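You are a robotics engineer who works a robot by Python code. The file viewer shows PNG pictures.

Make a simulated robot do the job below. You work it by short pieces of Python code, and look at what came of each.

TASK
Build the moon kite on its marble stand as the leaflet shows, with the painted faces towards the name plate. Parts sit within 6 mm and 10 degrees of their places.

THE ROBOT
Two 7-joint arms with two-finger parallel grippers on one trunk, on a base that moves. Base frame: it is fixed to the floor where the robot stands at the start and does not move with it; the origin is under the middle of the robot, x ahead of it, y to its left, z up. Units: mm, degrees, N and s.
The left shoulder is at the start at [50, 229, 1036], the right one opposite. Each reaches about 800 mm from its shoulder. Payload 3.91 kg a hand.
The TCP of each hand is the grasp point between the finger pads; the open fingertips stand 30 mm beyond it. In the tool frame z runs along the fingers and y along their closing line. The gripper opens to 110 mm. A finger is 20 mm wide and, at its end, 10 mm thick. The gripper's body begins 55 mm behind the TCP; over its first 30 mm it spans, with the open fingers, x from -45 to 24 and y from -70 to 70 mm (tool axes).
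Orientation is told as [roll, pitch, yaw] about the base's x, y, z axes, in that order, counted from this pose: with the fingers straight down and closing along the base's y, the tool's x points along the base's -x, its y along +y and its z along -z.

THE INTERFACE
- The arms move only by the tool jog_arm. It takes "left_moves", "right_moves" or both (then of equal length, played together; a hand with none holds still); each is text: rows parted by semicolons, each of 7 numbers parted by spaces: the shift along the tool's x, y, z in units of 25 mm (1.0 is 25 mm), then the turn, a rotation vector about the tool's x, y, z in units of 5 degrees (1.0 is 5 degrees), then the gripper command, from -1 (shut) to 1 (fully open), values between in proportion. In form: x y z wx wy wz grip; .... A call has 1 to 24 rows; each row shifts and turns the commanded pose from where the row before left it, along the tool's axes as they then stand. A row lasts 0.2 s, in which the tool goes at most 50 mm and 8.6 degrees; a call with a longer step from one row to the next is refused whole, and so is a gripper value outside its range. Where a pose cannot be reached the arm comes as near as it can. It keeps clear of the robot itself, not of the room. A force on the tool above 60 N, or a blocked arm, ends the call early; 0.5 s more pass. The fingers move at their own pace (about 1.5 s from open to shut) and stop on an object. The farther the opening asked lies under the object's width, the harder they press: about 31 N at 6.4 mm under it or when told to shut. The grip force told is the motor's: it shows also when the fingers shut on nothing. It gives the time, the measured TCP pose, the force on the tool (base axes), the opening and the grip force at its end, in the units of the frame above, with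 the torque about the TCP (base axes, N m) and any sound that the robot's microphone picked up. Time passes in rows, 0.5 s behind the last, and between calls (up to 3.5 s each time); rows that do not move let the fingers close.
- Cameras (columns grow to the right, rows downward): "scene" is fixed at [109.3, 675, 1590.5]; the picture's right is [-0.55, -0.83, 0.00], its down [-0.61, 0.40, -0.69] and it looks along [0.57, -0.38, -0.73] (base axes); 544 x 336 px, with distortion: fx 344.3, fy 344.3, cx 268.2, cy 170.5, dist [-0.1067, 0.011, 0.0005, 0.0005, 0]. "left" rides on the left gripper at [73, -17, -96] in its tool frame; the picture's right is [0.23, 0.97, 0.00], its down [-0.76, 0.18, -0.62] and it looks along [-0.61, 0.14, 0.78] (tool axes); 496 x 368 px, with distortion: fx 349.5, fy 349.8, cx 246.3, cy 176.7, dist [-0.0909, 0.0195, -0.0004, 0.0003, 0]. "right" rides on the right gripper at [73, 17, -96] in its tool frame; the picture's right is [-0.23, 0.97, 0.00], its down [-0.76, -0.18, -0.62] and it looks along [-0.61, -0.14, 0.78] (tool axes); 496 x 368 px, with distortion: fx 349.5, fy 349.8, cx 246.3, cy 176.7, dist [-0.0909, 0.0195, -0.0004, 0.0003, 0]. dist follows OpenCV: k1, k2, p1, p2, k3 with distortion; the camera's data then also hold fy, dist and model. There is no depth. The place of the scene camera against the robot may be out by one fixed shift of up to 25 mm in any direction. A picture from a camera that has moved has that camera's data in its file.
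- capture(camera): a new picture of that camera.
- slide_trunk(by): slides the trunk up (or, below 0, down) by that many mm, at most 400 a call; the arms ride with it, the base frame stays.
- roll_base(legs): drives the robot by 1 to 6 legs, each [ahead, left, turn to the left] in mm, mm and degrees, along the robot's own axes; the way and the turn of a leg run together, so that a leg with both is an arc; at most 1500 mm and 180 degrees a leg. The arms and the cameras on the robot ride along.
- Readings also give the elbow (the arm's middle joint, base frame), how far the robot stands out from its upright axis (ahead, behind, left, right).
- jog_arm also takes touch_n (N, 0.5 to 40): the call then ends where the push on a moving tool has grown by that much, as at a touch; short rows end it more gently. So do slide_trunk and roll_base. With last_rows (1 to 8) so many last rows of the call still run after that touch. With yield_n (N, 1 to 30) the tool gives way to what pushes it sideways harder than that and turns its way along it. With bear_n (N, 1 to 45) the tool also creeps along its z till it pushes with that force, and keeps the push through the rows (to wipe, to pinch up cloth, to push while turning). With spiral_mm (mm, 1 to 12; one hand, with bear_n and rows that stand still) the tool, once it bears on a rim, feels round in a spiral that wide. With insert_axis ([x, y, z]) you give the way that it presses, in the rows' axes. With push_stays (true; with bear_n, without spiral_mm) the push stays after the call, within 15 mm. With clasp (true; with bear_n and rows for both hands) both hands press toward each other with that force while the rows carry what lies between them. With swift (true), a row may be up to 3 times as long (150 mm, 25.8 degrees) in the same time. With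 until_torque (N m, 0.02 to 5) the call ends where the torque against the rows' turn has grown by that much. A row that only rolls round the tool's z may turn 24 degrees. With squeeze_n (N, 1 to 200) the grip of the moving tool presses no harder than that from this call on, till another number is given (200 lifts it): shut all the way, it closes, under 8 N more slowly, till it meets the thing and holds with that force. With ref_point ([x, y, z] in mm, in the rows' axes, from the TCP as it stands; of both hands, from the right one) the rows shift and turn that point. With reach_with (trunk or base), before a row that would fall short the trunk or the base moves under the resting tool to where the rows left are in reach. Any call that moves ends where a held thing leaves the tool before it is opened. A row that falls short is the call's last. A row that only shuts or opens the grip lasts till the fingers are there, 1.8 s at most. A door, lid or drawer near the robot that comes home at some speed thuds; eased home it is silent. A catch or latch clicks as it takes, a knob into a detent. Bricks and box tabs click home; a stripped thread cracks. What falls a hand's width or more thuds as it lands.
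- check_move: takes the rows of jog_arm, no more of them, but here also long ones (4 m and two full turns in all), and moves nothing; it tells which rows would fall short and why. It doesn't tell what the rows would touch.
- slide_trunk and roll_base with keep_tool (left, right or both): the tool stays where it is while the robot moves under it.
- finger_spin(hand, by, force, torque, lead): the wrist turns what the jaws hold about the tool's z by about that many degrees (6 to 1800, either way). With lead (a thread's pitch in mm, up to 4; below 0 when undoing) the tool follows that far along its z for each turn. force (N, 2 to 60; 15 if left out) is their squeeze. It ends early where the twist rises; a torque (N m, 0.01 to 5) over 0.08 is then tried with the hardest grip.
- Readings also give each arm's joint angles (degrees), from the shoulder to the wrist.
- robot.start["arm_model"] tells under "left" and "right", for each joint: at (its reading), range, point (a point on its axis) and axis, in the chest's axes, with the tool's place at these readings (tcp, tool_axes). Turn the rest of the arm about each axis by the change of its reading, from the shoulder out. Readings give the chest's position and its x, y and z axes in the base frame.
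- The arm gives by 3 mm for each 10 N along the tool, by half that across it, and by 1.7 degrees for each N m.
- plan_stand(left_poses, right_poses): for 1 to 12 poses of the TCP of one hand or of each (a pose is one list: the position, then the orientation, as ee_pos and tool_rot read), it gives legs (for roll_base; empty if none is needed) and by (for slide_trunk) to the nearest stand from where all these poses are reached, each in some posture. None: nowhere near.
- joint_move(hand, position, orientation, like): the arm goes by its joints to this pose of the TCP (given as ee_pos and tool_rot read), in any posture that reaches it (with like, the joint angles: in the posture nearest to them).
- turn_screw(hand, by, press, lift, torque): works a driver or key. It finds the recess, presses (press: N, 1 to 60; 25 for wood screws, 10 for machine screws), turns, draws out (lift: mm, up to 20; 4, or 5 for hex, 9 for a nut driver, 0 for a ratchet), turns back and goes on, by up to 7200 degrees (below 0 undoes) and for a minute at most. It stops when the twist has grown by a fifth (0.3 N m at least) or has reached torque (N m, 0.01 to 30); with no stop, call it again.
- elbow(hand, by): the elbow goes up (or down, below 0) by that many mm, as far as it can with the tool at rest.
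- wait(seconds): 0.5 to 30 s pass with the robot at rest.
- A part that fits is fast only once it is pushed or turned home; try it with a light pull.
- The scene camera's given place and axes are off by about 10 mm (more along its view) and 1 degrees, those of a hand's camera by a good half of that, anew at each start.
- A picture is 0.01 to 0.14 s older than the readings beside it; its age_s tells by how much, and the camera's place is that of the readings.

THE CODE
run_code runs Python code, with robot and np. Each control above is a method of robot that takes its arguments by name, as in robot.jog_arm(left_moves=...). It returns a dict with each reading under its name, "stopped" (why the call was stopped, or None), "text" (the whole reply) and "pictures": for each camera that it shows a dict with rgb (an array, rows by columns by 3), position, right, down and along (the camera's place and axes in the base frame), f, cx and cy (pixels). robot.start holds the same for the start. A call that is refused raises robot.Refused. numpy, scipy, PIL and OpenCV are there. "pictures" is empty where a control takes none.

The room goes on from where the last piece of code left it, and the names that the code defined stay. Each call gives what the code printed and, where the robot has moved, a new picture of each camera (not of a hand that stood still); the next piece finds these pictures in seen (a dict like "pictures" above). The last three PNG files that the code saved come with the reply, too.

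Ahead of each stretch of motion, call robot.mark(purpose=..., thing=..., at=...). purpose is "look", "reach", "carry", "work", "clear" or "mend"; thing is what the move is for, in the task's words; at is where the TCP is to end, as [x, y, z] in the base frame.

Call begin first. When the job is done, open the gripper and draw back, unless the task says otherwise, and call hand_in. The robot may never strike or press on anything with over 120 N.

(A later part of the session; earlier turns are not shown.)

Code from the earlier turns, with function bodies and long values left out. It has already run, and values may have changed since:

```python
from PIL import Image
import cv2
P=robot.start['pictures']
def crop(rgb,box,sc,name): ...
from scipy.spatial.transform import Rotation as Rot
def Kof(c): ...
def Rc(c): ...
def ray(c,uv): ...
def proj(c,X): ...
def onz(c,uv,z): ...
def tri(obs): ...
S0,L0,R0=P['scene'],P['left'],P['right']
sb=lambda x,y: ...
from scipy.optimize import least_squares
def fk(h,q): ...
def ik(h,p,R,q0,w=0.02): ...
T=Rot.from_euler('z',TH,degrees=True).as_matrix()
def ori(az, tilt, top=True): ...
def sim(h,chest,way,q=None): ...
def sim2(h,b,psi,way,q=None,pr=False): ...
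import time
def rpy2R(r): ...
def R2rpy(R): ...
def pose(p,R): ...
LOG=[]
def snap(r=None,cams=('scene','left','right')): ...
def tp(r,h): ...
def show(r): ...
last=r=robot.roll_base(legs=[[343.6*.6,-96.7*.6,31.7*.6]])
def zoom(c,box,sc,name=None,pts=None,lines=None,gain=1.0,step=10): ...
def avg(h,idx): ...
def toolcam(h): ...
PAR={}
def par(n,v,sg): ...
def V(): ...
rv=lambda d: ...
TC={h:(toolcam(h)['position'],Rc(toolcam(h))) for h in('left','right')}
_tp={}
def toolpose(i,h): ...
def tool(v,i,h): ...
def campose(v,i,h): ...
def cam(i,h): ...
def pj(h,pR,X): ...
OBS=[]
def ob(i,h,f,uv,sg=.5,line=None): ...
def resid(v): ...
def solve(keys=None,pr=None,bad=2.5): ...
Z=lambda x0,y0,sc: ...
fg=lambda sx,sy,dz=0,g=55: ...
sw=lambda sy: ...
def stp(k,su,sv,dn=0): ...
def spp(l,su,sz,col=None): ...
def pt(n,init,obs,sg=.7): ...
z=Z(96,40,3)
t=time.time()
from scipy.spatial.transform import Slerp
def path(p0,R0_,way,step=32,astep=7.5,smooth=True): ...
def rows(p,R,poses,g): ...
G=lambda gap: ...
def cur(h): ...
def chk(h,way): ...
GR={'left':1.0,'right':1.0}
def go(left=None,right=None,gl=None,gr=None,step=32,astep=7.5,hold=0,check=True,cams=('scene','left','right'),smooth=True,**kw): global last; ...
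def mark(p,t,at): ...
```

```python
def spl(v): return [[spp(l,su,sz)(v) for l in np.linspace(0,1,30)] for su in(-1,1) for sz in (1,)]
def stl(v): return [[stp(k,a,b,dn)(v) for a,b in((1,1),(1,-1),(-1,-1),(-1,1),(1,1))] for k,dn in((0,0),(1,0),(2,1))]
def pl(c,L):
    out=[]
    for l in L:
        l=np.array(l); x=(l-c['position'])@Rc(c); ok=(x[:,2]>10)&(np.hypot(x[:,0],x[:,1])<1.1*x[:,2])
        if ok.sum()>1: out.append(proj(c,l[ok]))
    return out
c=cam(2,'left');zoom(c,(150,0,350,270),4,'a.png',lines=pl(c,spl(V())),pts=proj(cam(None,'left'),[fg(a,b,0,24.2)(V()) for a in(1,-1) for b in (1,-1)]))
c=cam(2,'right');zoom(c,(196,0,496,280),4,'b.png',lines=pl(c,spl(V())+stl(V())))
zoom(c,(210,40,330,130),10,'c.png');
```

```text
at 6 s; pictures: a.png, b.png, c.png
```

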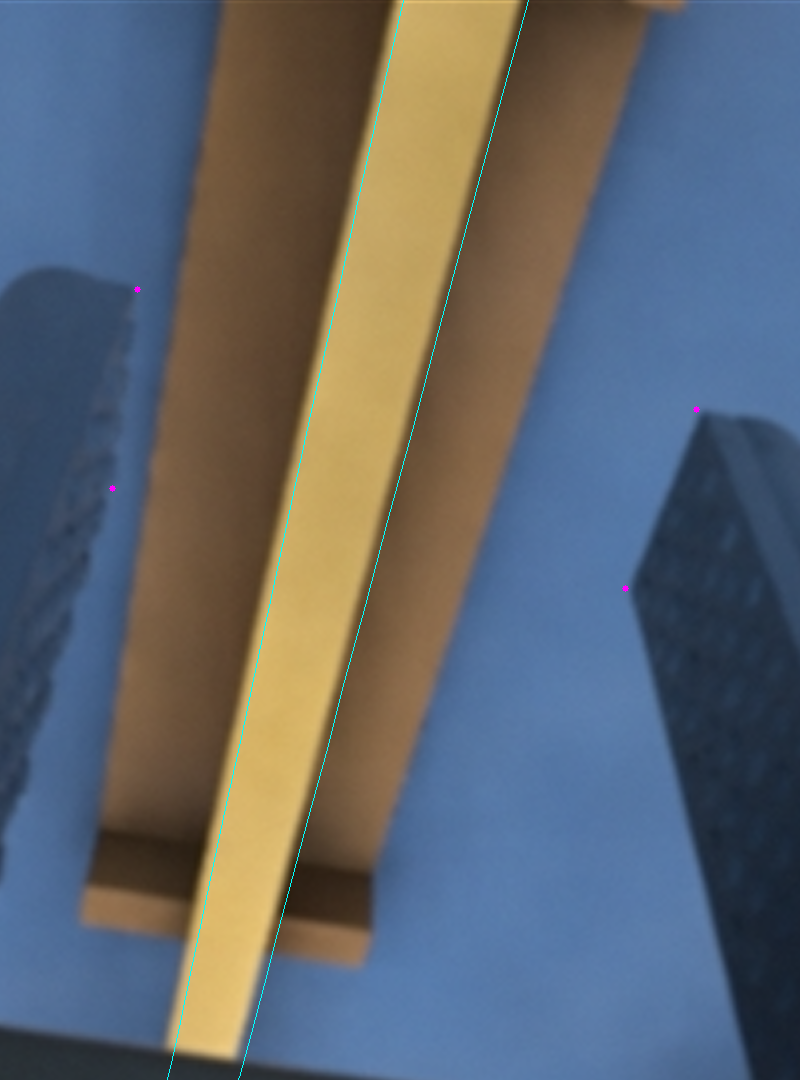

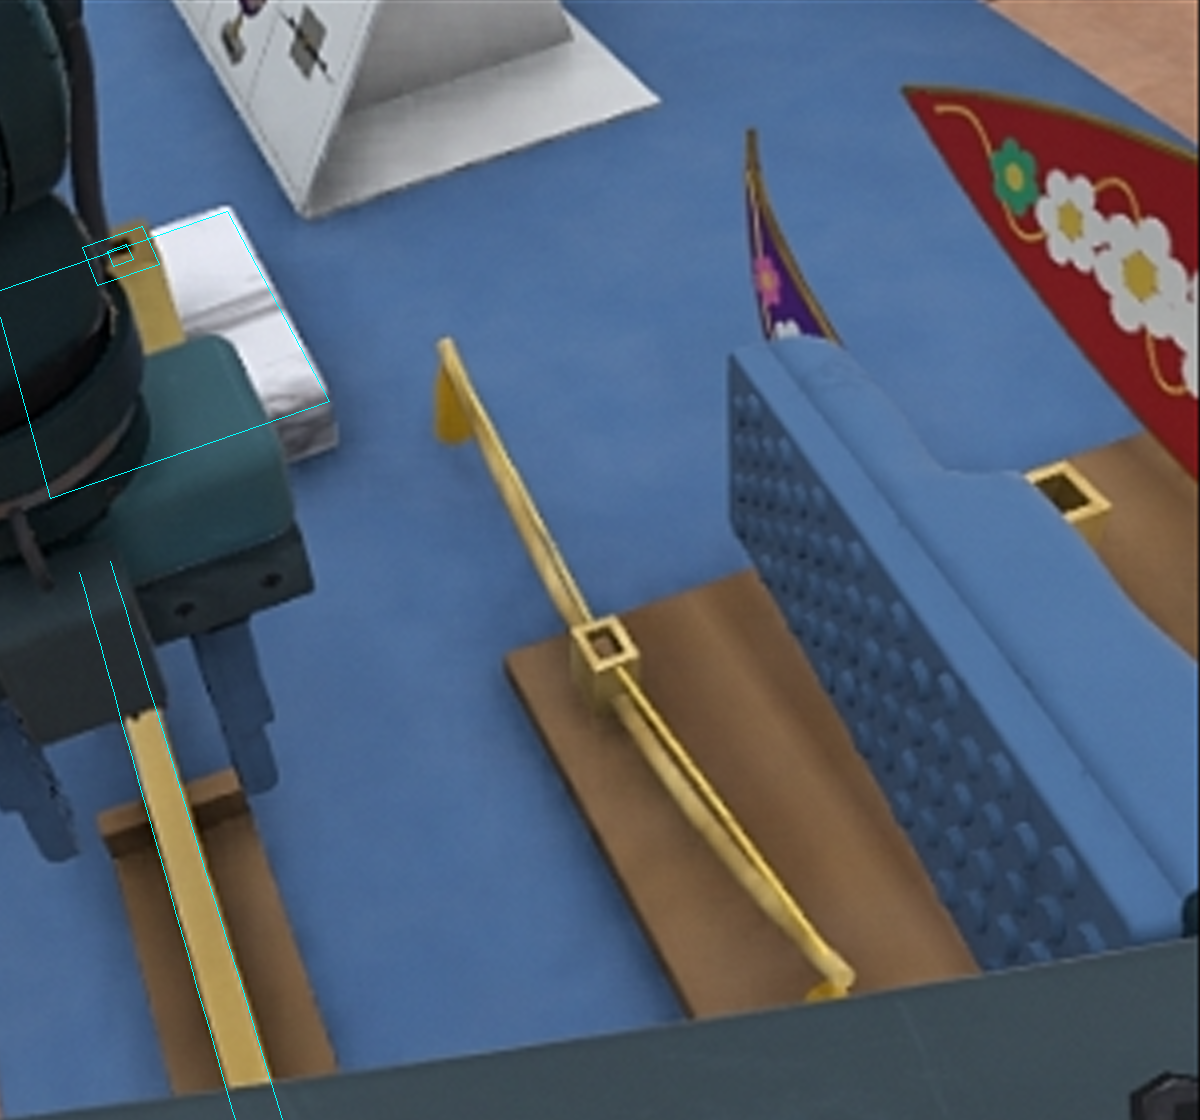

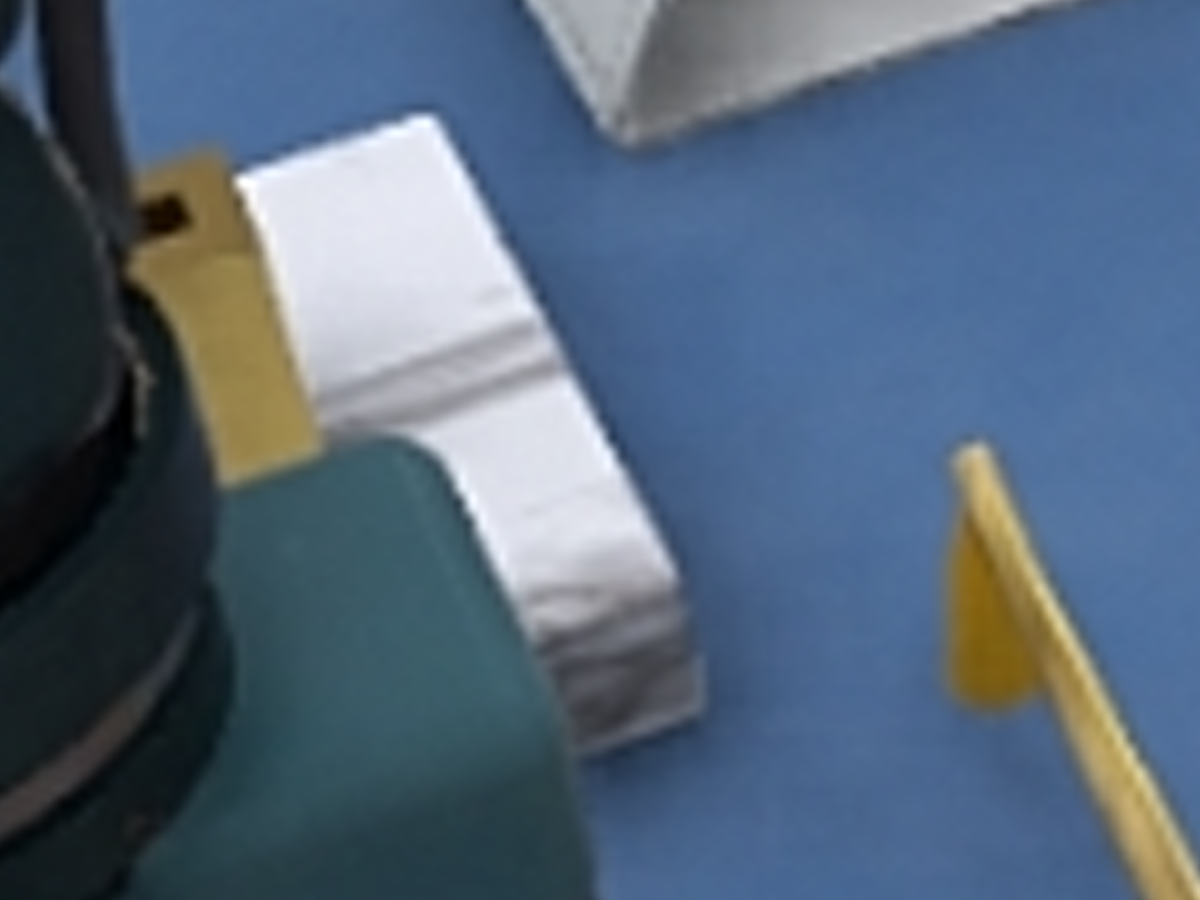

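```python
z=Z(150,0,4)
for su,p in [(-1,(392,4)),(1,(519,4)),(-1,(167,1044)),(1,(238,1050))]: ob(2,'left',spp(0,su,1),z(*p),.6,line=spp(1,su,1))
for (a,b),p in zip([(1,-1),(1,1),(-1,1)],[(136,288),(703,411),(631,591)]): ob(None,'left',fg(a,b,0,24.3),z(*p),.7)
z=Z(210,40,10)
for f,p in [(stp(2,1,1,1),(432,111)),(stp(2,1,-1,1),(684,590)),(stp(0,1,1),(220,147)),(stp(0,1,-1),(257,245)),(stp(1,0,0),(162,217))]: ob(2,'right',f,z(*p))
z=Z(196,0,4);zl=Z(150,0,4);z1=Z(96,40,3)
for su,p in [(-1,(126,725)),(1,(160,720)),(-1,(230,1082)),(1,(271,1078))]: ob(2,'right',spp(0,su,1),z(*p),.6,line=spp(1,su,1))
pt('b2',0,[(2,'right',z(503,652))])
pt('r1',[640,-340,718],[(2,'left',zl(79,924)),(1,'right',z1(314,167))])
pt('r2',[680,-340,718],[(2,'left',zl(364,968)),(1,'right',z1(357,291))])
pt('r3',[680,-330,703],[(2,'left',zl(374,872))]);pt('r4',[640,-330,703],[(2,'left',zl(99,828)),(1,'right',z1(343,142))])
pt('r5',[680,-160,718],[(2,'left',zl(683,13)),(1,'right',z1(801,201)),(2,'right',z(241,787))])
pt('lf',[810,165,700],[(2,'right',z(306,217)),(1,'left',(255.5,184)),(0,'left',(190+1043/6,150+682/6)),(0,'scene',(30+990/5-.4,130+457/5-.4))],1.5)
pt('bow',[820,-185,735],[(2,'right',z(604,643)),(1,'right',z1(807,497)),(0,'scene',(210+703/9-.44,80+666/9-.44))])
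pt('bowR',[820,-320,760],[(2,'right',z(840,975)),(1,'right',z1(476,596)),(0,'scene',(210+893/9-.44,80+447/9-.44))],1)
pt('bowL',[820,-50,760],[(2,'right',z(447,345)),(0,'scene',(210+497/9-.44,80+826/9-.44))],1)
pt('cs',[900,-200,820],[(2,'right',z(1066,493)),(0,'scene',(210+595/9-.44,80+350/9-.44))])
pt('cL',[900,-60,820],[(2,'right',z(752,129)),(0,'scene',(210+381/9-.44,80+492/9-.44))],1)
pt('wL',[1000,-20,790],[(2,'right',z(903,88)),(0,'scene',(210+95/9-.44,80+558/9-.44))],1)
solve()
print(onz(cam(2,'left'),zl(374,872),704))
```

```text
left [-1.38  2.82 22.69 -0.08 -0.04  0.27] +- [0.25 0.46 0.43 0.13 0.1  0.08]
right [ 1.82 -2.76  3.3   0.24  0.15 -0.25] +- [0.27 0.46 0.43 0.09 0.09 0.08]
scene [3.44 3.71 3.83 0.76 0.26 0.59] +- [8.17 9.89 6.48 0.5  0.41 0.35]
fing [ 9.56 29.68] +- [0.07 0.5 ]
screw [ 23.21  24.64 -62.8 ] +- [0.54 0.26 0.59]
st [713.    73.23 772.67  -0.47] +- [0.6  0.46 0.78 0.15]
sd [15.79 13.47  6.3   4.28 79.28 59.38 45.26] +- [0.13 0.17 0.16 0.18 0.29 0.26 0.36]
sp [661.74 -51.57 723.27  -0.6 ] +- [0.49 0.77 0.93 0.11]
spd [  6.24   3.7  386.03  67.62   9.69   6.99   5.1 ] +- [0.14 0.49 1.31 0.59 0.32 0.52 0.27]
tc [ 579.21 -472.38  695.43] +- [1.63 2.37 3.35]
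b2 [ 785.78 -147.42  710.99] +- [1.2  1.07 1.75]
b3 [ 783.4  -410.84  708.81] +- [4.49 2.94 5.35]
r1 [ 633.73 -329.67  719.52] +- [0.63 1.   1.35]
r2 [ 683.44 -329.66  719.87] +- [0.77 1.12 1.44]
r3 [ 684.33 -325.94  699.87] +- [14.63 69.69 70.25]
r4 [ 633.94 -320.98  704.53] +- [0.65 1.01 1.49]
r5 [ 684.84 -171.4   720.84] +- [0.61 0.49 1.37]
lf [809.5  160.8  700.78] +- [2.52 1.49 2.68]
bow [ 809.6  -177.53  736.61] +- [1.22 0.99 1.58]
bowR [ 808.2  -315.33  759.91] +- [1.38 0.95 1.97]
bowL [811.93 -39.09 758.46] +- [1.7  2.8  2.58]
cs [ 908.94 -238.76  811.75] +- [2.02 1.79 2.41]
cL [901.25 -89.07 841.27] +- [2.07 2.86 2.27]
wL [997.29 -31.8  797.63] +- [2.63 3.03 2.56]
rms 0.51
[ 683.47 -321.85  704.  ]
at 6 s; pictures: none, as the robot has not moved
```

```python
Rp=ori(89.4,90)
r=go(left=[((660.1,-208,740),Rp)],step=20,cams=('left','right'))
if r and not r['stopped'] and abs(r['left_force'][2])<4:
    r=go(left=[],gl=-1,hold=1)
```

```text
stopped: None t 7.9 base [212.1, -22.6, 18.8] chest [212.9, -22.9, 1035.8]
left [ 661.6 -208.   739.5] z [-0.002, 0.0, -1.0] x [0.009, 1.0, 0.0] F [-0.6  0.4  0.1] M [-0.   -0.01 -0.01] gap 48.4 0.2 
   q [74.2, -8.5, -87.6, 59.5, 74.3, -86.2, -21.3] elb [537.  64. 955.]
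right [ 680.4 -369.1 1000.9] z [0.204, 0.953, -0.225] x [0.048, 0.22, 0.974] F [ 0.1 -0.4  0.9] M [ 0.03 -0.02 -0.02] gap 110.0 0.1 
   q [64.9, 69.6, -56.2, 89.0, -27.8, 66.4, -72.9] elb [ 352. -610.  996.]
left joints allow a turn about the tool's z of : [150.0, -200.0]
snap 3
stopped: None t 9.0 base [212.1, -22.6, 18.8] chest [212.9, -22.9, 1035.8]
left [ 661.7 -207.9  739.2] z [0.005, 0.005, -1.0] x [0.007, 1.0, 0.005] F [-0.5 -0.7 -0.1] M [ 0.02 -0.01  0.03] gap 10.8 31.1 
   q [74.3, -8.6, -87.8, 59.7, 73.9, -86.2, -21.0] elb [537.  64. 955.]
right [ 680.4 -369.1 1000.8] z [0.202, 0.953, -0.225] x [0.048, 0.22, 0.974] F [-0.3  0.2  0.2] M [ 0.01 -0.03  0.02] gap 110.0 0.0 
   q [64.9, 69.6, -56.2, 89.0, -27.8, 66.4, -72.9] elb [ 348. -610.  991.]
left_mean force : [-0.04, 0.01, -0.06]
right_mean force : [0.07, -0.03, 0.15]
left joints allow a turn about the tool's z of : [150.0, -200.0]
snap 4
at 9 s; pictures: scene, left
```

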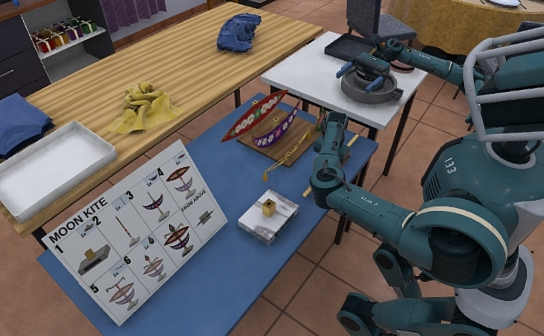

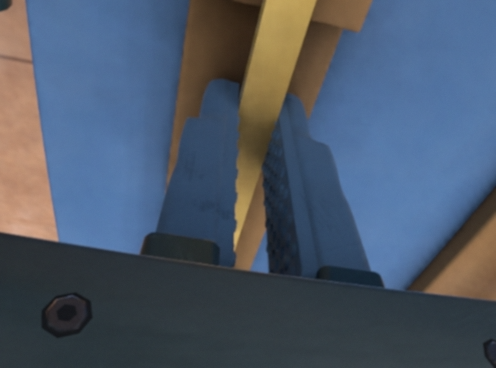

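```python
Rf=ori(-0.5,0,False)
mark('carry','spine into the marble stand',(697.5,73.3,885))
r=go(left=[((661,-206,785),Rp),((661,-150,860),Rp),((697.5,73.3,962),Rf),((697.5,73.3,938),Rf)],step=28,astep=7)
```

```text
stopped: None t 14.2 base [212.1, -22.6, 18.8] chest [212.9, -22.9, 1035.6]
left [698.2  73.7 936.1] z [1.0, -0.012, -0.001] x [-0.001, -0.001, -1.0] F [-0.1  0.3 -0.3] M [-0.02  0.01  0.  ] gap 10.8 30.6 
   q [46.0, 49.8, -64.4, 131.4, -24.0, -73.4, 79.8] elb [411. 358. 893.]
right [ 680.4 -369.1 1000.8] z [0.202, 0.953, -0.225] x [0.048, 0.22, 0.974] F [-0.3 -0.3  0.2] M [-0.01  0.01  0.01] gap 110.0 0.1 
   q [64.9, 69.6, -56.2, 89.0, -27.8, 66.4, -72.9] elb [ 348. -610.  991.]
left joints allow a turn about the tool's z of : [300.0, -160.0]
snap 5
at 14 s; pictures: scene, left
```

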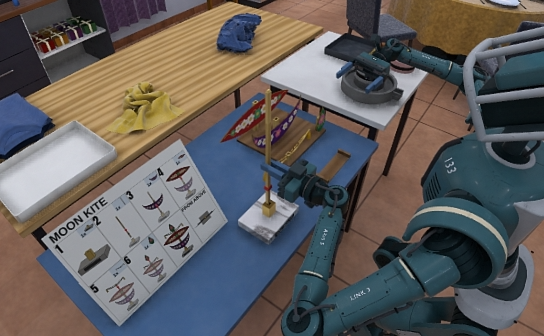

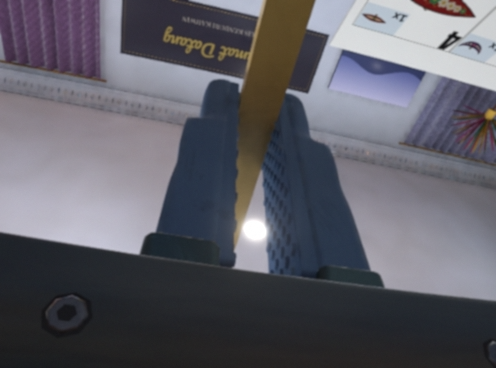

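```python
def multi(h,n=6):
    ps=[robot.capture(camera=h)['pictures'][h] for _ in range(n)]
    return np.mean([p['rgb'].astype(float) for p in ps],0).round().astype(np.uint8)
def held(i0,i1,h,L):
    a,A=tool(V(),i0,h);b,B=tool(V(),i1,h); return [(np.array(l)-a)@A@B.T+b for l in L]
for h in('right','scene'): LOG[5][h]['rgb']=multi(h)
v=V();SL=[[spp(l,su,sz)(v) for l in np.linspace(0,1,30)] for su in(-1,1) for sz in (1,-1)]+[[spp(0,a,b)(v) for a,b in((1,1),(1,-1),(-1,-1),(-1,1),(1,1))]]
HL=held(4,5,'left',SL);print(HL[-1][:4].mean(0),toolpose(3,'left')[0],toolpose(4,'left')[0],toolpose(5,'left')[0])
c=cam(5,'right');b=(200,0,260,90);Image.fromarray(np.hstack([zoom(c,b,12),zoom(c,b,12,lines=pl(c,HL+stl(v)))])).save('a.png')
c=cam(5,'scene');b=(250,170,290,225);Image.fromarray(np.hstack([zoom(c,b,18),zoom(c,b,18,lines=pl(c,HL+stl(v)))])).save('b.png')
c=cam(5,'left');b=(200,0,340,260);Image.fromarray(np.hstack([zoom(cam(3,'left'),b,3.5,lines=pl(cam(3,'left'),SL)),zoom(cam(4,'left'),b,3.5,lines=pl(cam(4,'left'),SL)),zoom(c,b,3.5,lines=pl(c,HL))])).save('c.png')
```

```text
[715.61  72.75 780.25] [ 661.26 -208.47  739.13] [ 661.   -208.5   739.58] [698.65  73.57 937.11]
at 14 s; pictures: a.png, b.png, c.png
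```

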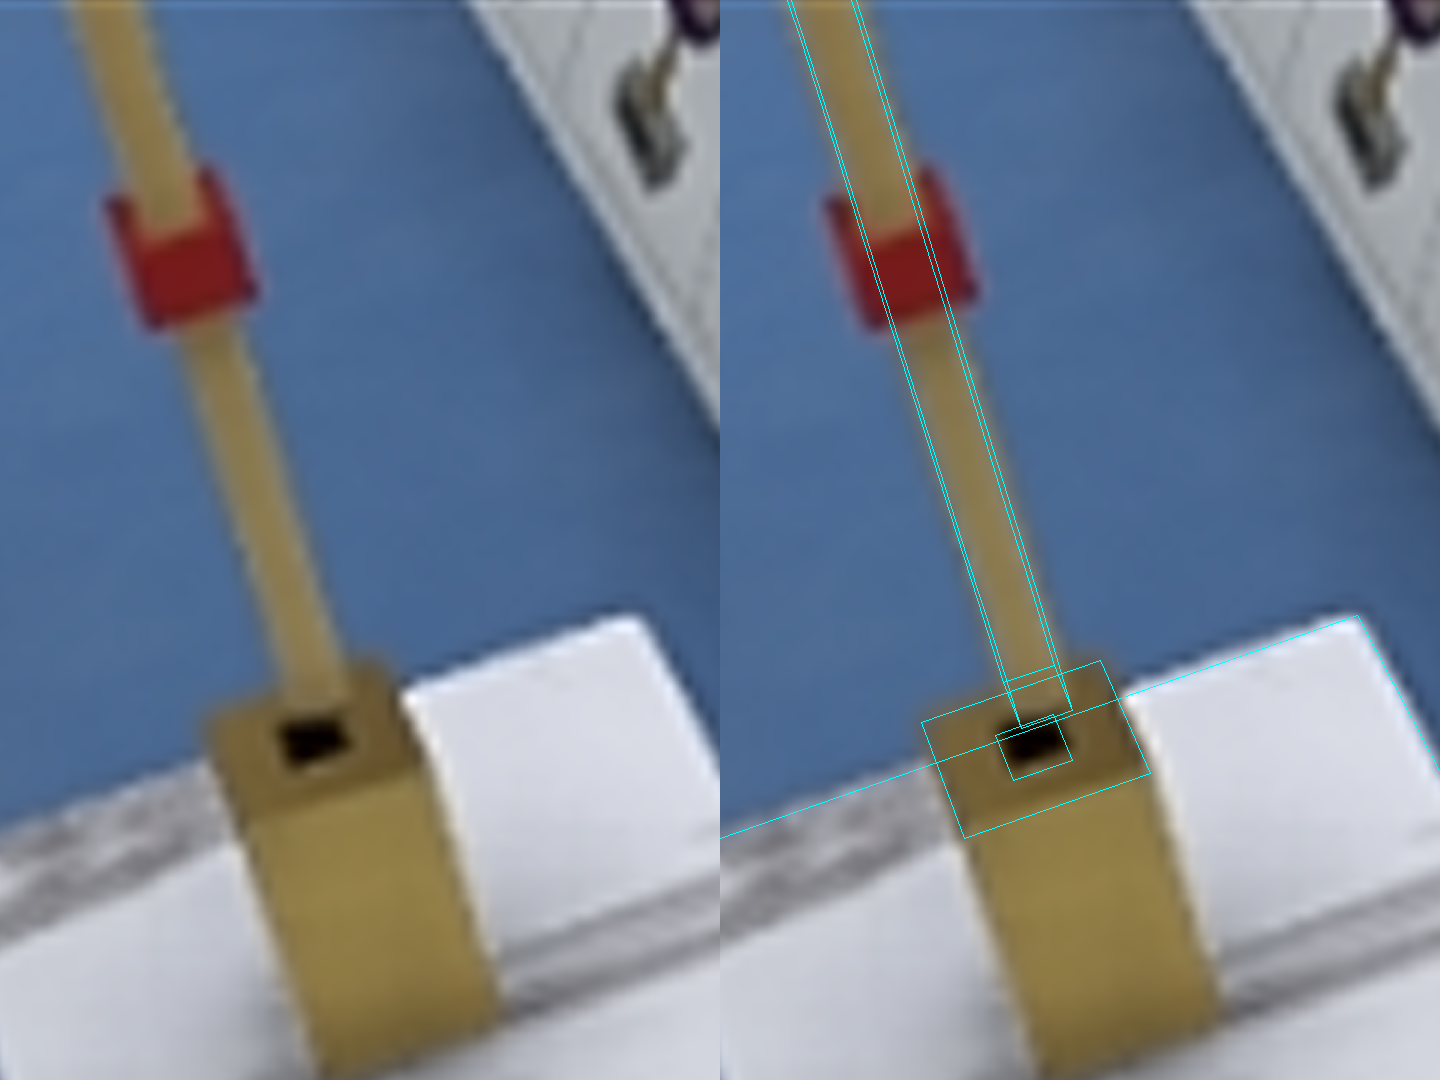

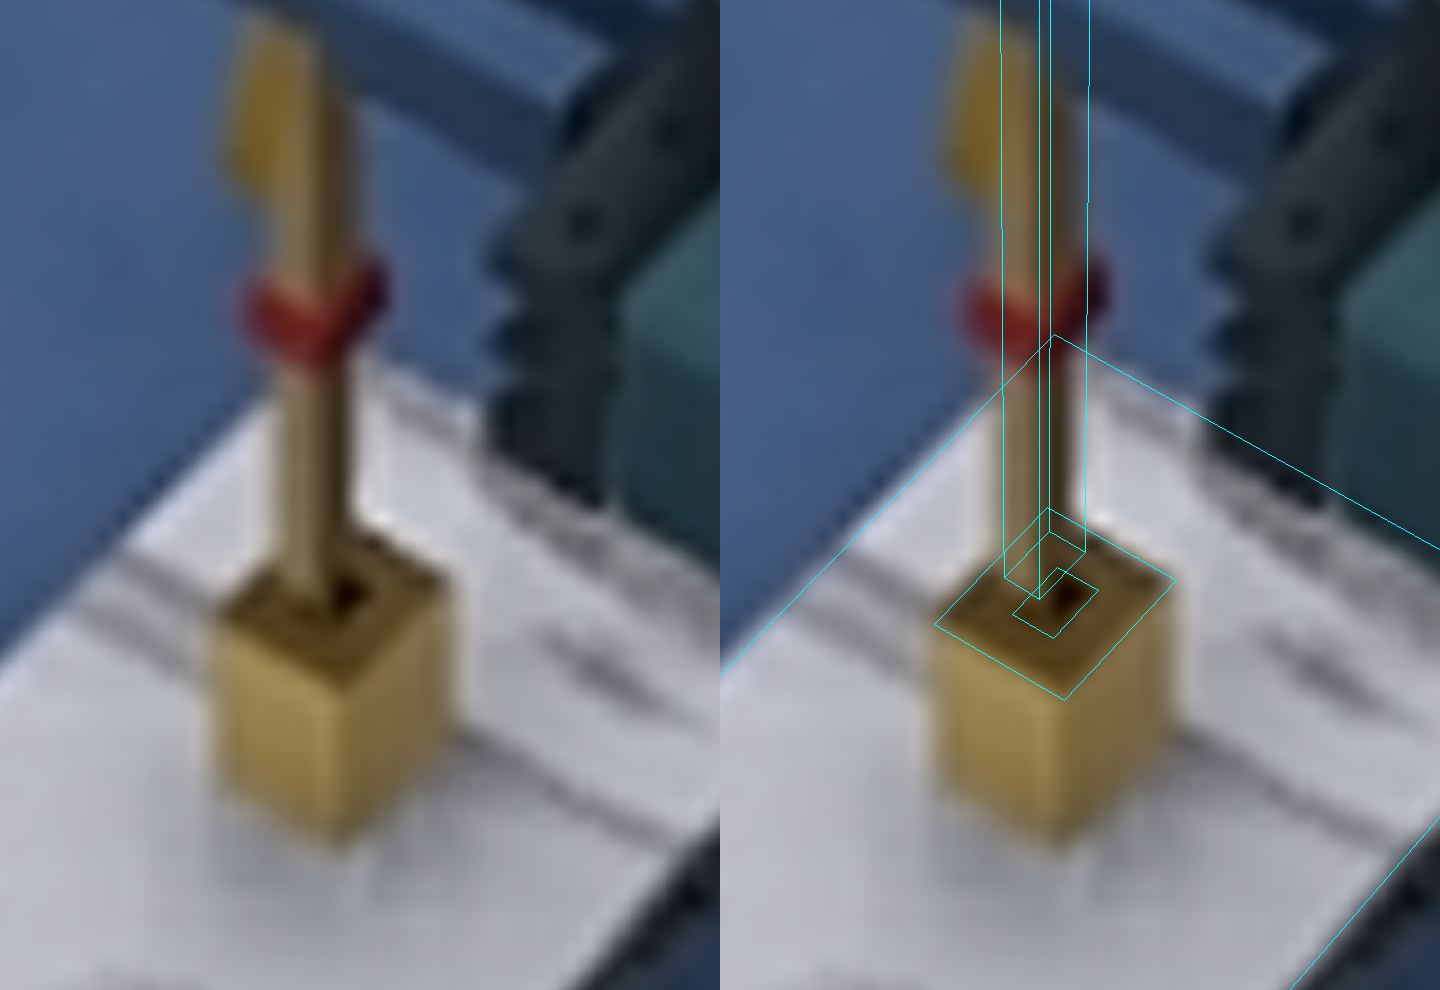

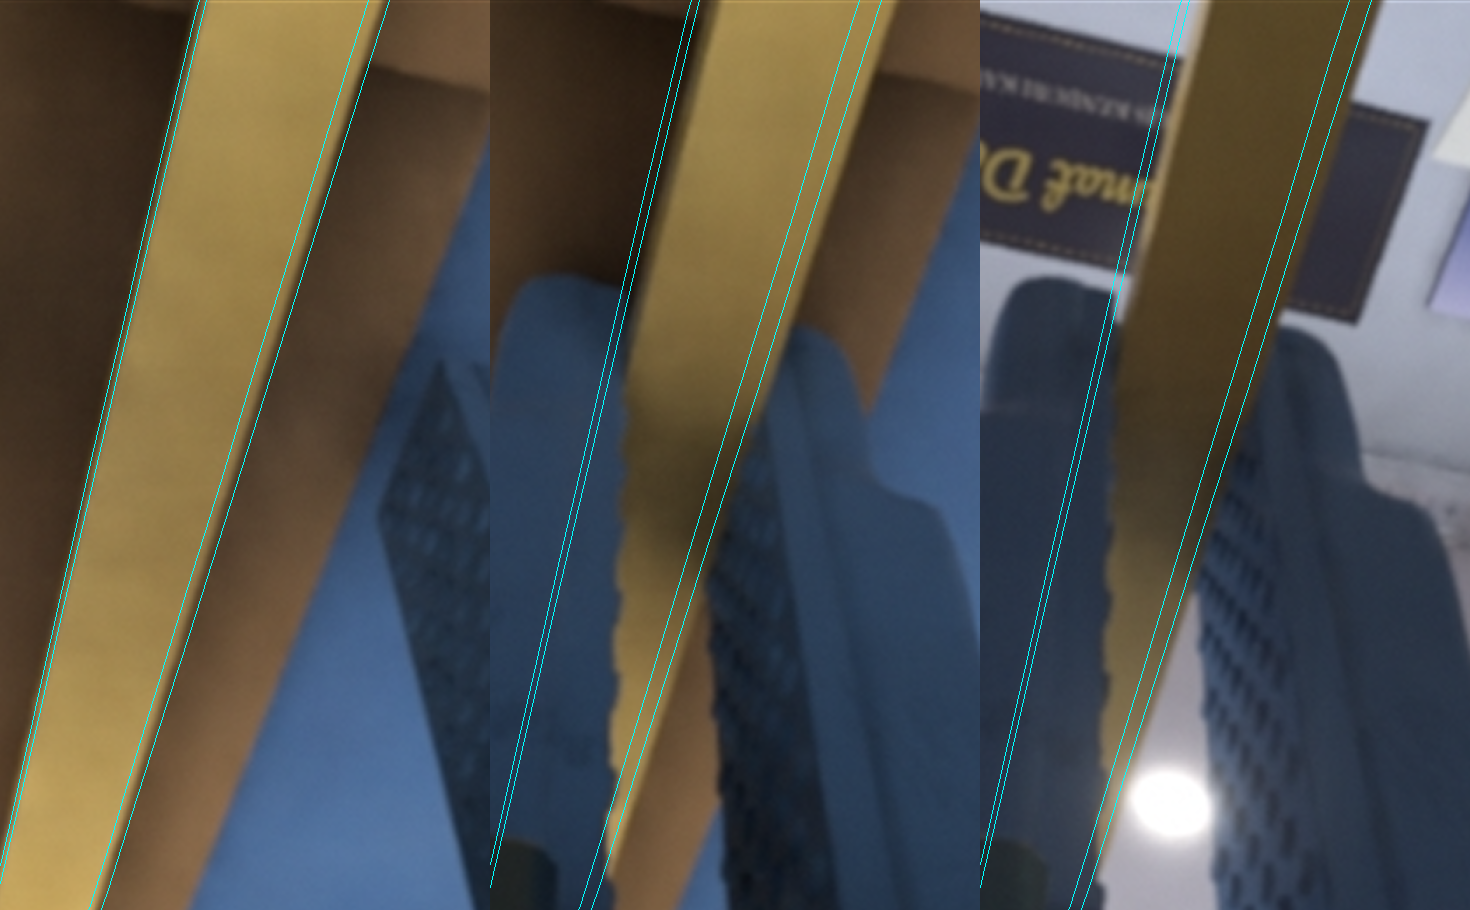

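```python
p,R=cur('left')
a=p+[-2.3,-1.3,-3]
r=go(left=[(a,Rf),(a+[0,0,-54],Rf)],step=3,touch_n=4,smooth=False)
print(r['text'])
```

```text
stopped: stopped in row 20 (left hand): the force on the tool changed by as much as was asked; the commanded pose now lies on the row's line, as far along as the tool got t 18.7 base [212.1, -22.6, 18.8] chest [212.9, -22.9, 1035.7]
left [695.8  73.7 886.1] z [1.0, -0.005, -0.0] x [-0.0, 0.0, -1.0] F [0.5 0.2 0.1] M [ 0.01 -0.07 -0.04] gap 10.8 30.9 
   q [40.3, 48.8, -67.8, 127.3, -33.6, -71.4, 85.4] elb [400. 358. 875.]
right [ 680.1 -369.2 1001.1] z [0.204, 0.953, -0.225] x [0.048, 0.22, 0.974] F [-0.3  0.3 -0.1] M [ 0.01 -0.03  0.01] gap 110.0 0.1 
   q [64.9, 69.7, -56.1, 89.1, -27.8, 66.4, -72.9] elb [ 351. -610.  996.]
left joints allow a turn about the tool's z of : [310.0, -150.0]
stopped in row 20 (left hand) : the force on the tool changed by as much as was asked; the commanded pose now lies on the row's line, as far along as the tool got
snap 6
time_s: 18.7
left_ee_pos: [630.2, 303.9, 886.1]
left_tool_rot: [84.5, -90.0, -65.1]
left_force: [0.4, 0.4, 0.1]
left_torque: [0.03, -0.06, -0.04]
left_finger_gap: 10.8
left_gripper_force: 30.9
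left_joint angles: [40.3, 48.8, -67.8, 127.3, -33.6, -71.4, 85.4]
left_elbow: [255.9, 471.5, 874.8]
right_ee_pos: [764.7, -118.3, 1001.1]
right_tool_rot: [-0.2, 77.0, -82.6]
right_force: [-0.4, 0.2, -0.1]
right_torque: [0.02, -0.02, 0.01]
right_finger_gap: 110.0
right_gripper_force: 0.1
right_joint angles: [64.9, 69.7, -56.1, 89.1, -27.8, 66.4, -72.9]
right_elbow: [536.5, -456.3, 995.8]
left joints allow a turn about the tool's z of: [310.0, -150.0]
trunk travel left (down, up): [-257.0, 246.0]
robot x, y, heading: [212.1, -22.6, 18.8]
stands out: [562.0, 295.0, 517.0, 576.0]
chest position: [212.9, -22.9, 1035.7]
chest axes: [[0.9468, 0.3219, 0.0], [-0.3219, 0.9468, 0.0], [0.0, 0.0, 1.0]]
stopped in row 20 (left hand): the force on the tool changed by as much as was asked; the commanded pose now lies on the row's line, as far along as the tool got
at 19 s; pictures: scene, left
```

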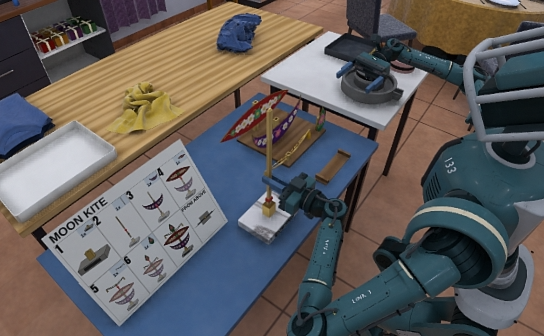

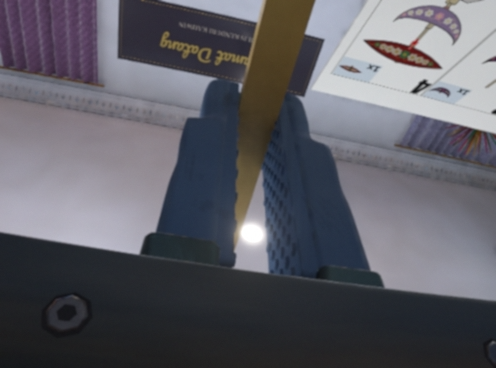

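```python
c=cam(6,'right');b=(200,0,280,110);zoom(c,b,8,'a.png',lines=pl(c,held(4,6,'left',SL)+stl(V())))
WR=[('park',(879,-149,1001),ori(99,13)),('pre',(905,-290,870),ori(90,38)),('cres',(907,-250,805),ori(90,38)),('up',(713,62,1230),ori(90,38)),('dn',(713,62,900),ori(90,38)),('wing',(1005,-245,840),ori(90,55)),('up',(713,64,1250),ori(90,55)),('bow',(809,-187,745),ori(90,60)),('head',(815,-390,745),ori(90,65))]
for psi,b in [(20,(325,-70,1036)),(20,(325,-70,1100))]:
    print(sim2('right',b,psi,WR,q=np.array(last['right_joint angles']),pr=True))
p,R=cur('left')
WLr=[(p+[-40,0,5],Rf),((620,130,960),ori(-40,4,False)),((504,75,1040),ori(-80,8,False))]
print(sim2('left',(192,-94,1036),-1,[('w',)+w for w in WLr],q=np.array(last['left_joint angles']),pr=True))
chk('left',WLr)
```

```text
park [ 65.  69. -56.  89. -28.  66. -72.] err 0.0 elbow [ 660. -494.  993.]
pre [ 60.  79. -63.  81. -44.  71. -80.] err 0.0 elbow [ 618. -528. 1007.]
cres [ 55.  74. -66.  81. -45.  62. -83.] err 0.0 elbow [ 635. -512.  983.]
up [117.  32. -65.  94. -65.  73.   6.] err 0.0 elbow [ 725. -328. 1167.]
dn [  81.   46.  -84.  125. -105.   42.   12.] err 0.0 elbow [ 735. -387. 1003.]
wing [ 77.  54. -73.  53. -66.  80. -75.] err 0.0 elbow [ 714. -428.  997.]
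up [127.  22. -71.  76. -58.  91.   1.] err 0.0 elbow [ 700. -281. 1220.]
bow [ 77.  75. -99. 111. -80.  47. -43.] err 0.0 elbow [ 642. -511. 1010.]
head [ 75.  94. -98.  97. -65.  60. -79.] err 0.0 elbow [ 553. -561. 1034.]
park:49/j6 pre:43/j6 cres:52/j6 up:41/j6 dn:19/j4 wing:34/j6 up:23/j6 bow:33/j4 head:46/j4
park [ 58.  69. -58.  88. -27.  64. -82.] err 0.0 elbow [ 655. -494. 1040.]
pre [ 53.  77. -65.  78. -42.  67. -88.] err 0.0 elbow [ 623. -522. 1053.]
cres [ 49.  69. -67.  75. -43.  59. -91.] err 0.0 elbow [ 642. -500. 1022.]
up [109.  37. -65. 105. -70.  68.   9.] err 0.0 elbow [ 737. -345. 1193.]
dn [  71.   46.  -85.  122. -114.   38.   10.] err 0.0 elbow [ 727. -388. 1026.]
wing [ 68.  51. -69.  49. -68.  76. -80.] err 0.0 elbow [ 713. -418. 1030.]
up [117.  26. -68.  90. -65.  87.   6.] err 0.0 elbow [ 727. -295. 1239.]
bow [ 64.  70. -94. 104. -83.  41. -47.] err 0.0 elbow [ 651. -499. 1045.]
head [ 60.  88. -93.  91. -61.  50. -85.] err 0.0 elbow [ 579. -551. 1085.]
park:51/j6 pre:48/j6 cres:55/j6 up:38/j4 dn:21/j4 wing:38/j6 up:27/j6 bow:39/j4 head:52/j4
w [ 37.  51. -68. 135. -36. -76.  84.] err 0.0 elbow [380. 362. 874.]
w [ 51.  94. -67. 136. -70. -10. 151.] err 0.0 elbow [ 255.  444. 1043.]
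w [ 87.  97. -80. 137. -13.  40. 107.] err 0.0 elbow [ 235.  444. 1040.]
w:8/j4 w:7/j4 w:6/j4
every row is in reach
at 19 s; pictures: scene, a.png
```

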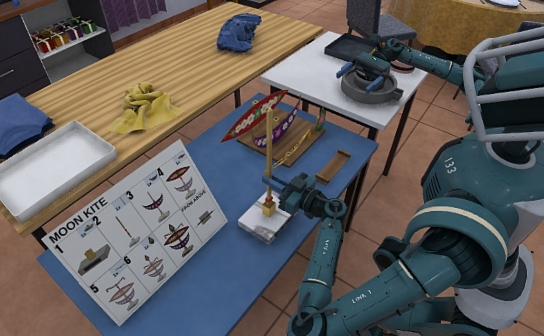

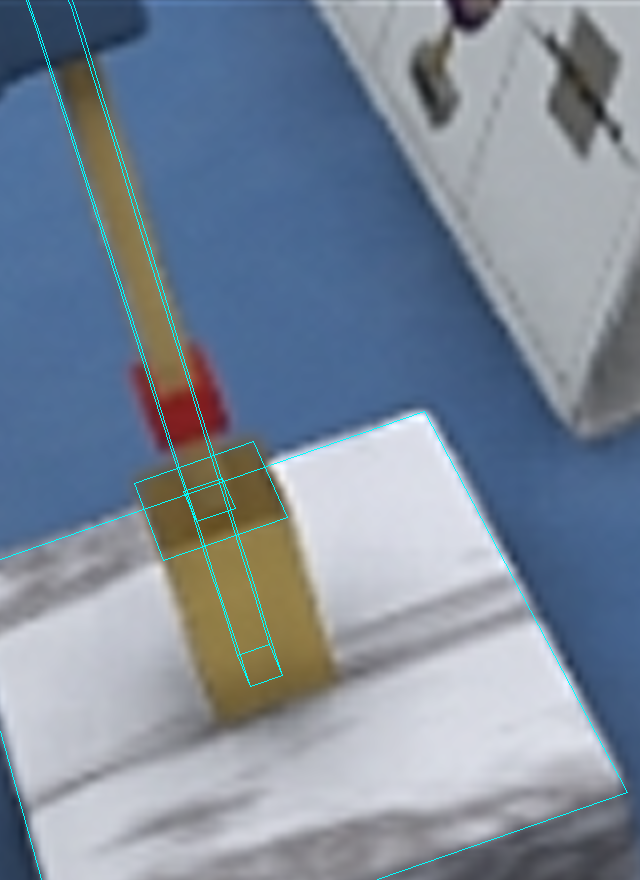

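```python
def release(h,gap0,way,gap1,step=28,astep=7,**kw):
    global last
    p,R=cur(h); ps=[(p,R)]+path(p,R,way,step,astep); g=[G(gap0)]+[G(gap1)]*(len(ps)-1); GR[h]=G(gap1)
    rw=rows(p,R,ps,g); assert len(rw)<=24,len(rw)
    c=robot.check_move(**{h+'_moves':';'.join(rw)})['text']
    if 'every row is in reach' not in c: print('NOT MOVED',c); return
    last=robot.jog_arm(**{h+'_moves':';'.join(rw)},**kw); show(last); snap(last); return last
p,R=cur('left')
mark('clear','spine',(560,205,1040))
release('left',32,[(p+[-38,0,3],Rf),((612,130,950),ori(-25,6,False)),((560,205,1040),ori(-58,8,False))],110);
```

```text
NOT MOVED left hand would fall short: row 6, 7, 8, 9, 10, 11, 12 (row 6: joint 4 at its end (1 is at the shoulder); short by 23.0 mm and 6.0 degrees; another posture of the arm reaches the last pose; with reach_with the robot looks for a place from which the rows are in reach)
at 19 s; pictures: scene
```

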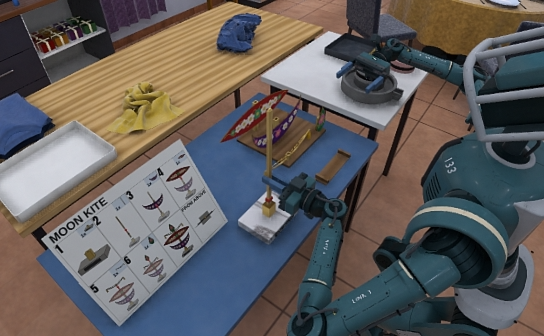

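```python
release('left',32,[(p+[-36,0,0],Rf),((645,190,915),ori(-28,6,False)),((565,215,1040),ori(-59,8,False))],110);
```

```text
stopped: None t 23.8 base [212.1, -22.6, 18.8] chest [212.9, -22.9, 1036.3]
left [ 565.   216.4 1039.8] z [0.51, -0.849, -0.141] x [-0.073, 0.121, -0.99] F [-0.2  0.3  0.4] M [ 0.02 -0.01  0.  ] gap 109.4 0.0 
   q [-43.0, 68.8, 60.5, 122.1, -34.7, 52.2, 124.8] elb [193. 431. 960.]
right [ 680.3 -369.  1000.7] z [0.202, 0.953, -0.225] x [0.048, 0.22, 0.974] F [-0.6 -0.2  0.1] M [ 0.    0.   -0.03] gap 110.0 0.0 
   q [64.8, 69.6, -56.2, 89.1, -27.8, 66.4, -73.0] elb [ 351. -610.  996.]
left joints allow a turn about the tool's z of : [330.0, -50.0]
snap 7
at 24 s; pictures: scene, left
```

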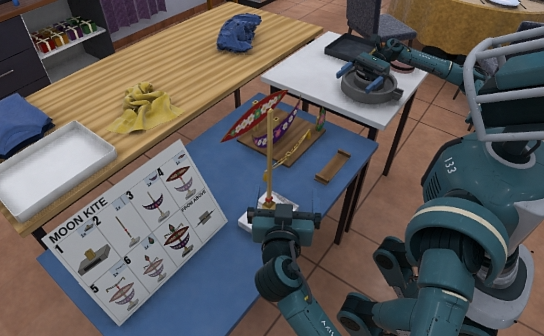

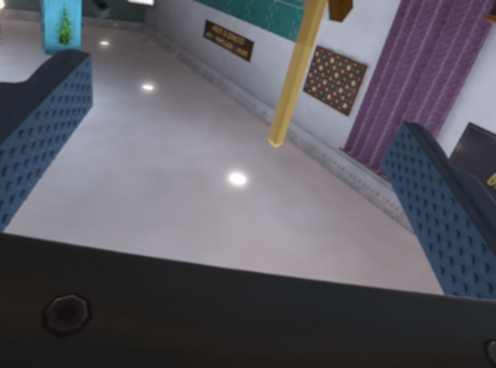

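```python
mark('reach','crescent tail of the moon kite',(879,-150,1001))
last=robot.roll_base(legs=[[135,-2,20.5]],keep_tool='left');show(last);snap(last);
```

```text
stopped: None t 27.3 base [332.1, 36.9, 39.5] chest [329.2, 39.4, 1036.8]
left [ 561.7  215.5 1040.6] z [0.51, -0.849, -0.143] x [-0.077, 0.12, -0.99] F [-0.1  0.  -0.5] M [ 0.01 -0.    0.  ] gap 109.4 0.1 
   q [-38.2, 81.2, 48.6, 133.0, -22.4, 45.9, 115.9] elb [ 182.  445. 1004.]
right [ 877.8 -161.6 1000.2] z [-0.144, 0.963, -0.227] x [-0.033, 0.224, 0.974] F [-0.4 -0.2  0.6] M [ 0.    0.   -0.01] gap 110.0 0.1 
   q [64.8, 69.6, -56.2, 89.1, -27.8, 66.4, -73.0] elb [ 653. -503.  995.]
snap 8
at 27 s; pictures: scene, right
```

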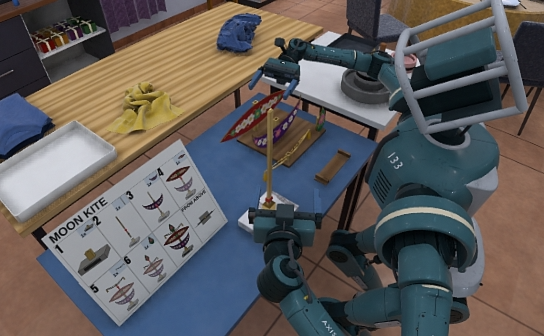

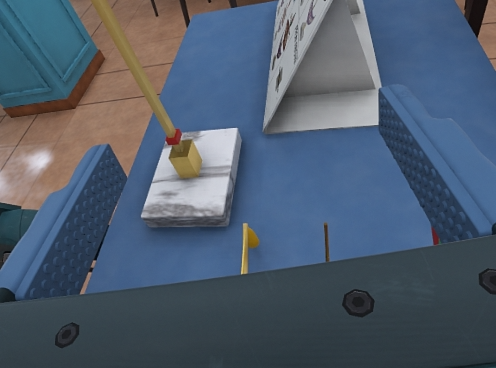

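```python
Rc40=ori(89.5,40)
mark('reach','crescent tail of the moon kite',(909,-251,809))
go(right=[((907,-290,865),Rc40)],gr=G(50),step=26,astep=6);
```

```text
stopped: None t 30.1 base [332.2, 37.0, 39.5] chest [329.4, 39.6, 1036.8]
left [ 562.2  215.8 1040.4] z [0.509, -0.848, -0.144] x [-0.078, 0.122, -0.99] F [-0.  -0.1 -0.1] M [ 0.01 -0.    0.01] gap 109.4 0.1 
   q [-38.2, 81.2, 48.6, 133.0, -22.4, 45.9, 115.9] elb [ 182.  445. 1004.]
right [ 907.3 -289.5  864.8] z [0.004, 0.766, -0.643] x [0.008, 0.643, 0.766] F [ 0.3  0.2 -0.5] M [ 0.02 -0.04  0.02] gap 50.4 0.1 
   q [59.5, 77.4, -61.8, 81.1, -47.4, 71.6, -77.3] elb [ 619. -526. 1001.]
right joints allow a turn about the tool's z of : [250.0, -90.0]
snap 9
at 30 s; pictures: scene, right
```

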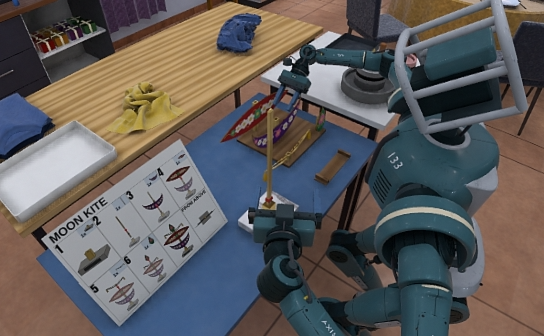

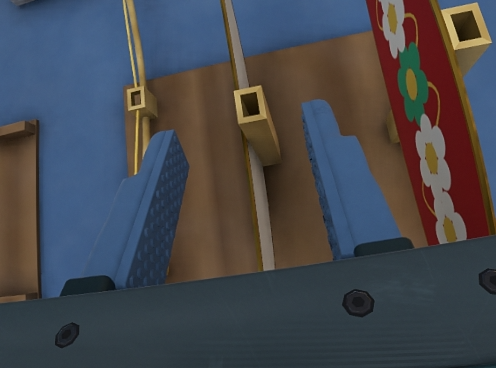

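```python
for h in('right','left','scene'): LOG[9][h]['rgb']=multi(h)
c=cam(9,'right')
Image.fromarray(np.hstack([zoom(c,(215,70,295,180),9,gain=1.3),zoom(c,(110,70,170,180),9,gain=1.3)])).save('a.png')
Image.fromarray(np.hstack([zoom(c,(370,0,496,160),6,gain=1.3),zoom(cam(8,'right'),(130,100,250,260),6)])).save('b.png')
Image.fromarray(np.hstack([zoom(cam(9,'left'),(255,0,335,160),6),zoom(cam(9,'left'),(262,120,292,160),24),zoom(cam(9,'scene'),(258,98,284,158),16)])).save('c.png')
```

```text
at 30 s; pictures: a.png, b.png, c.png
```

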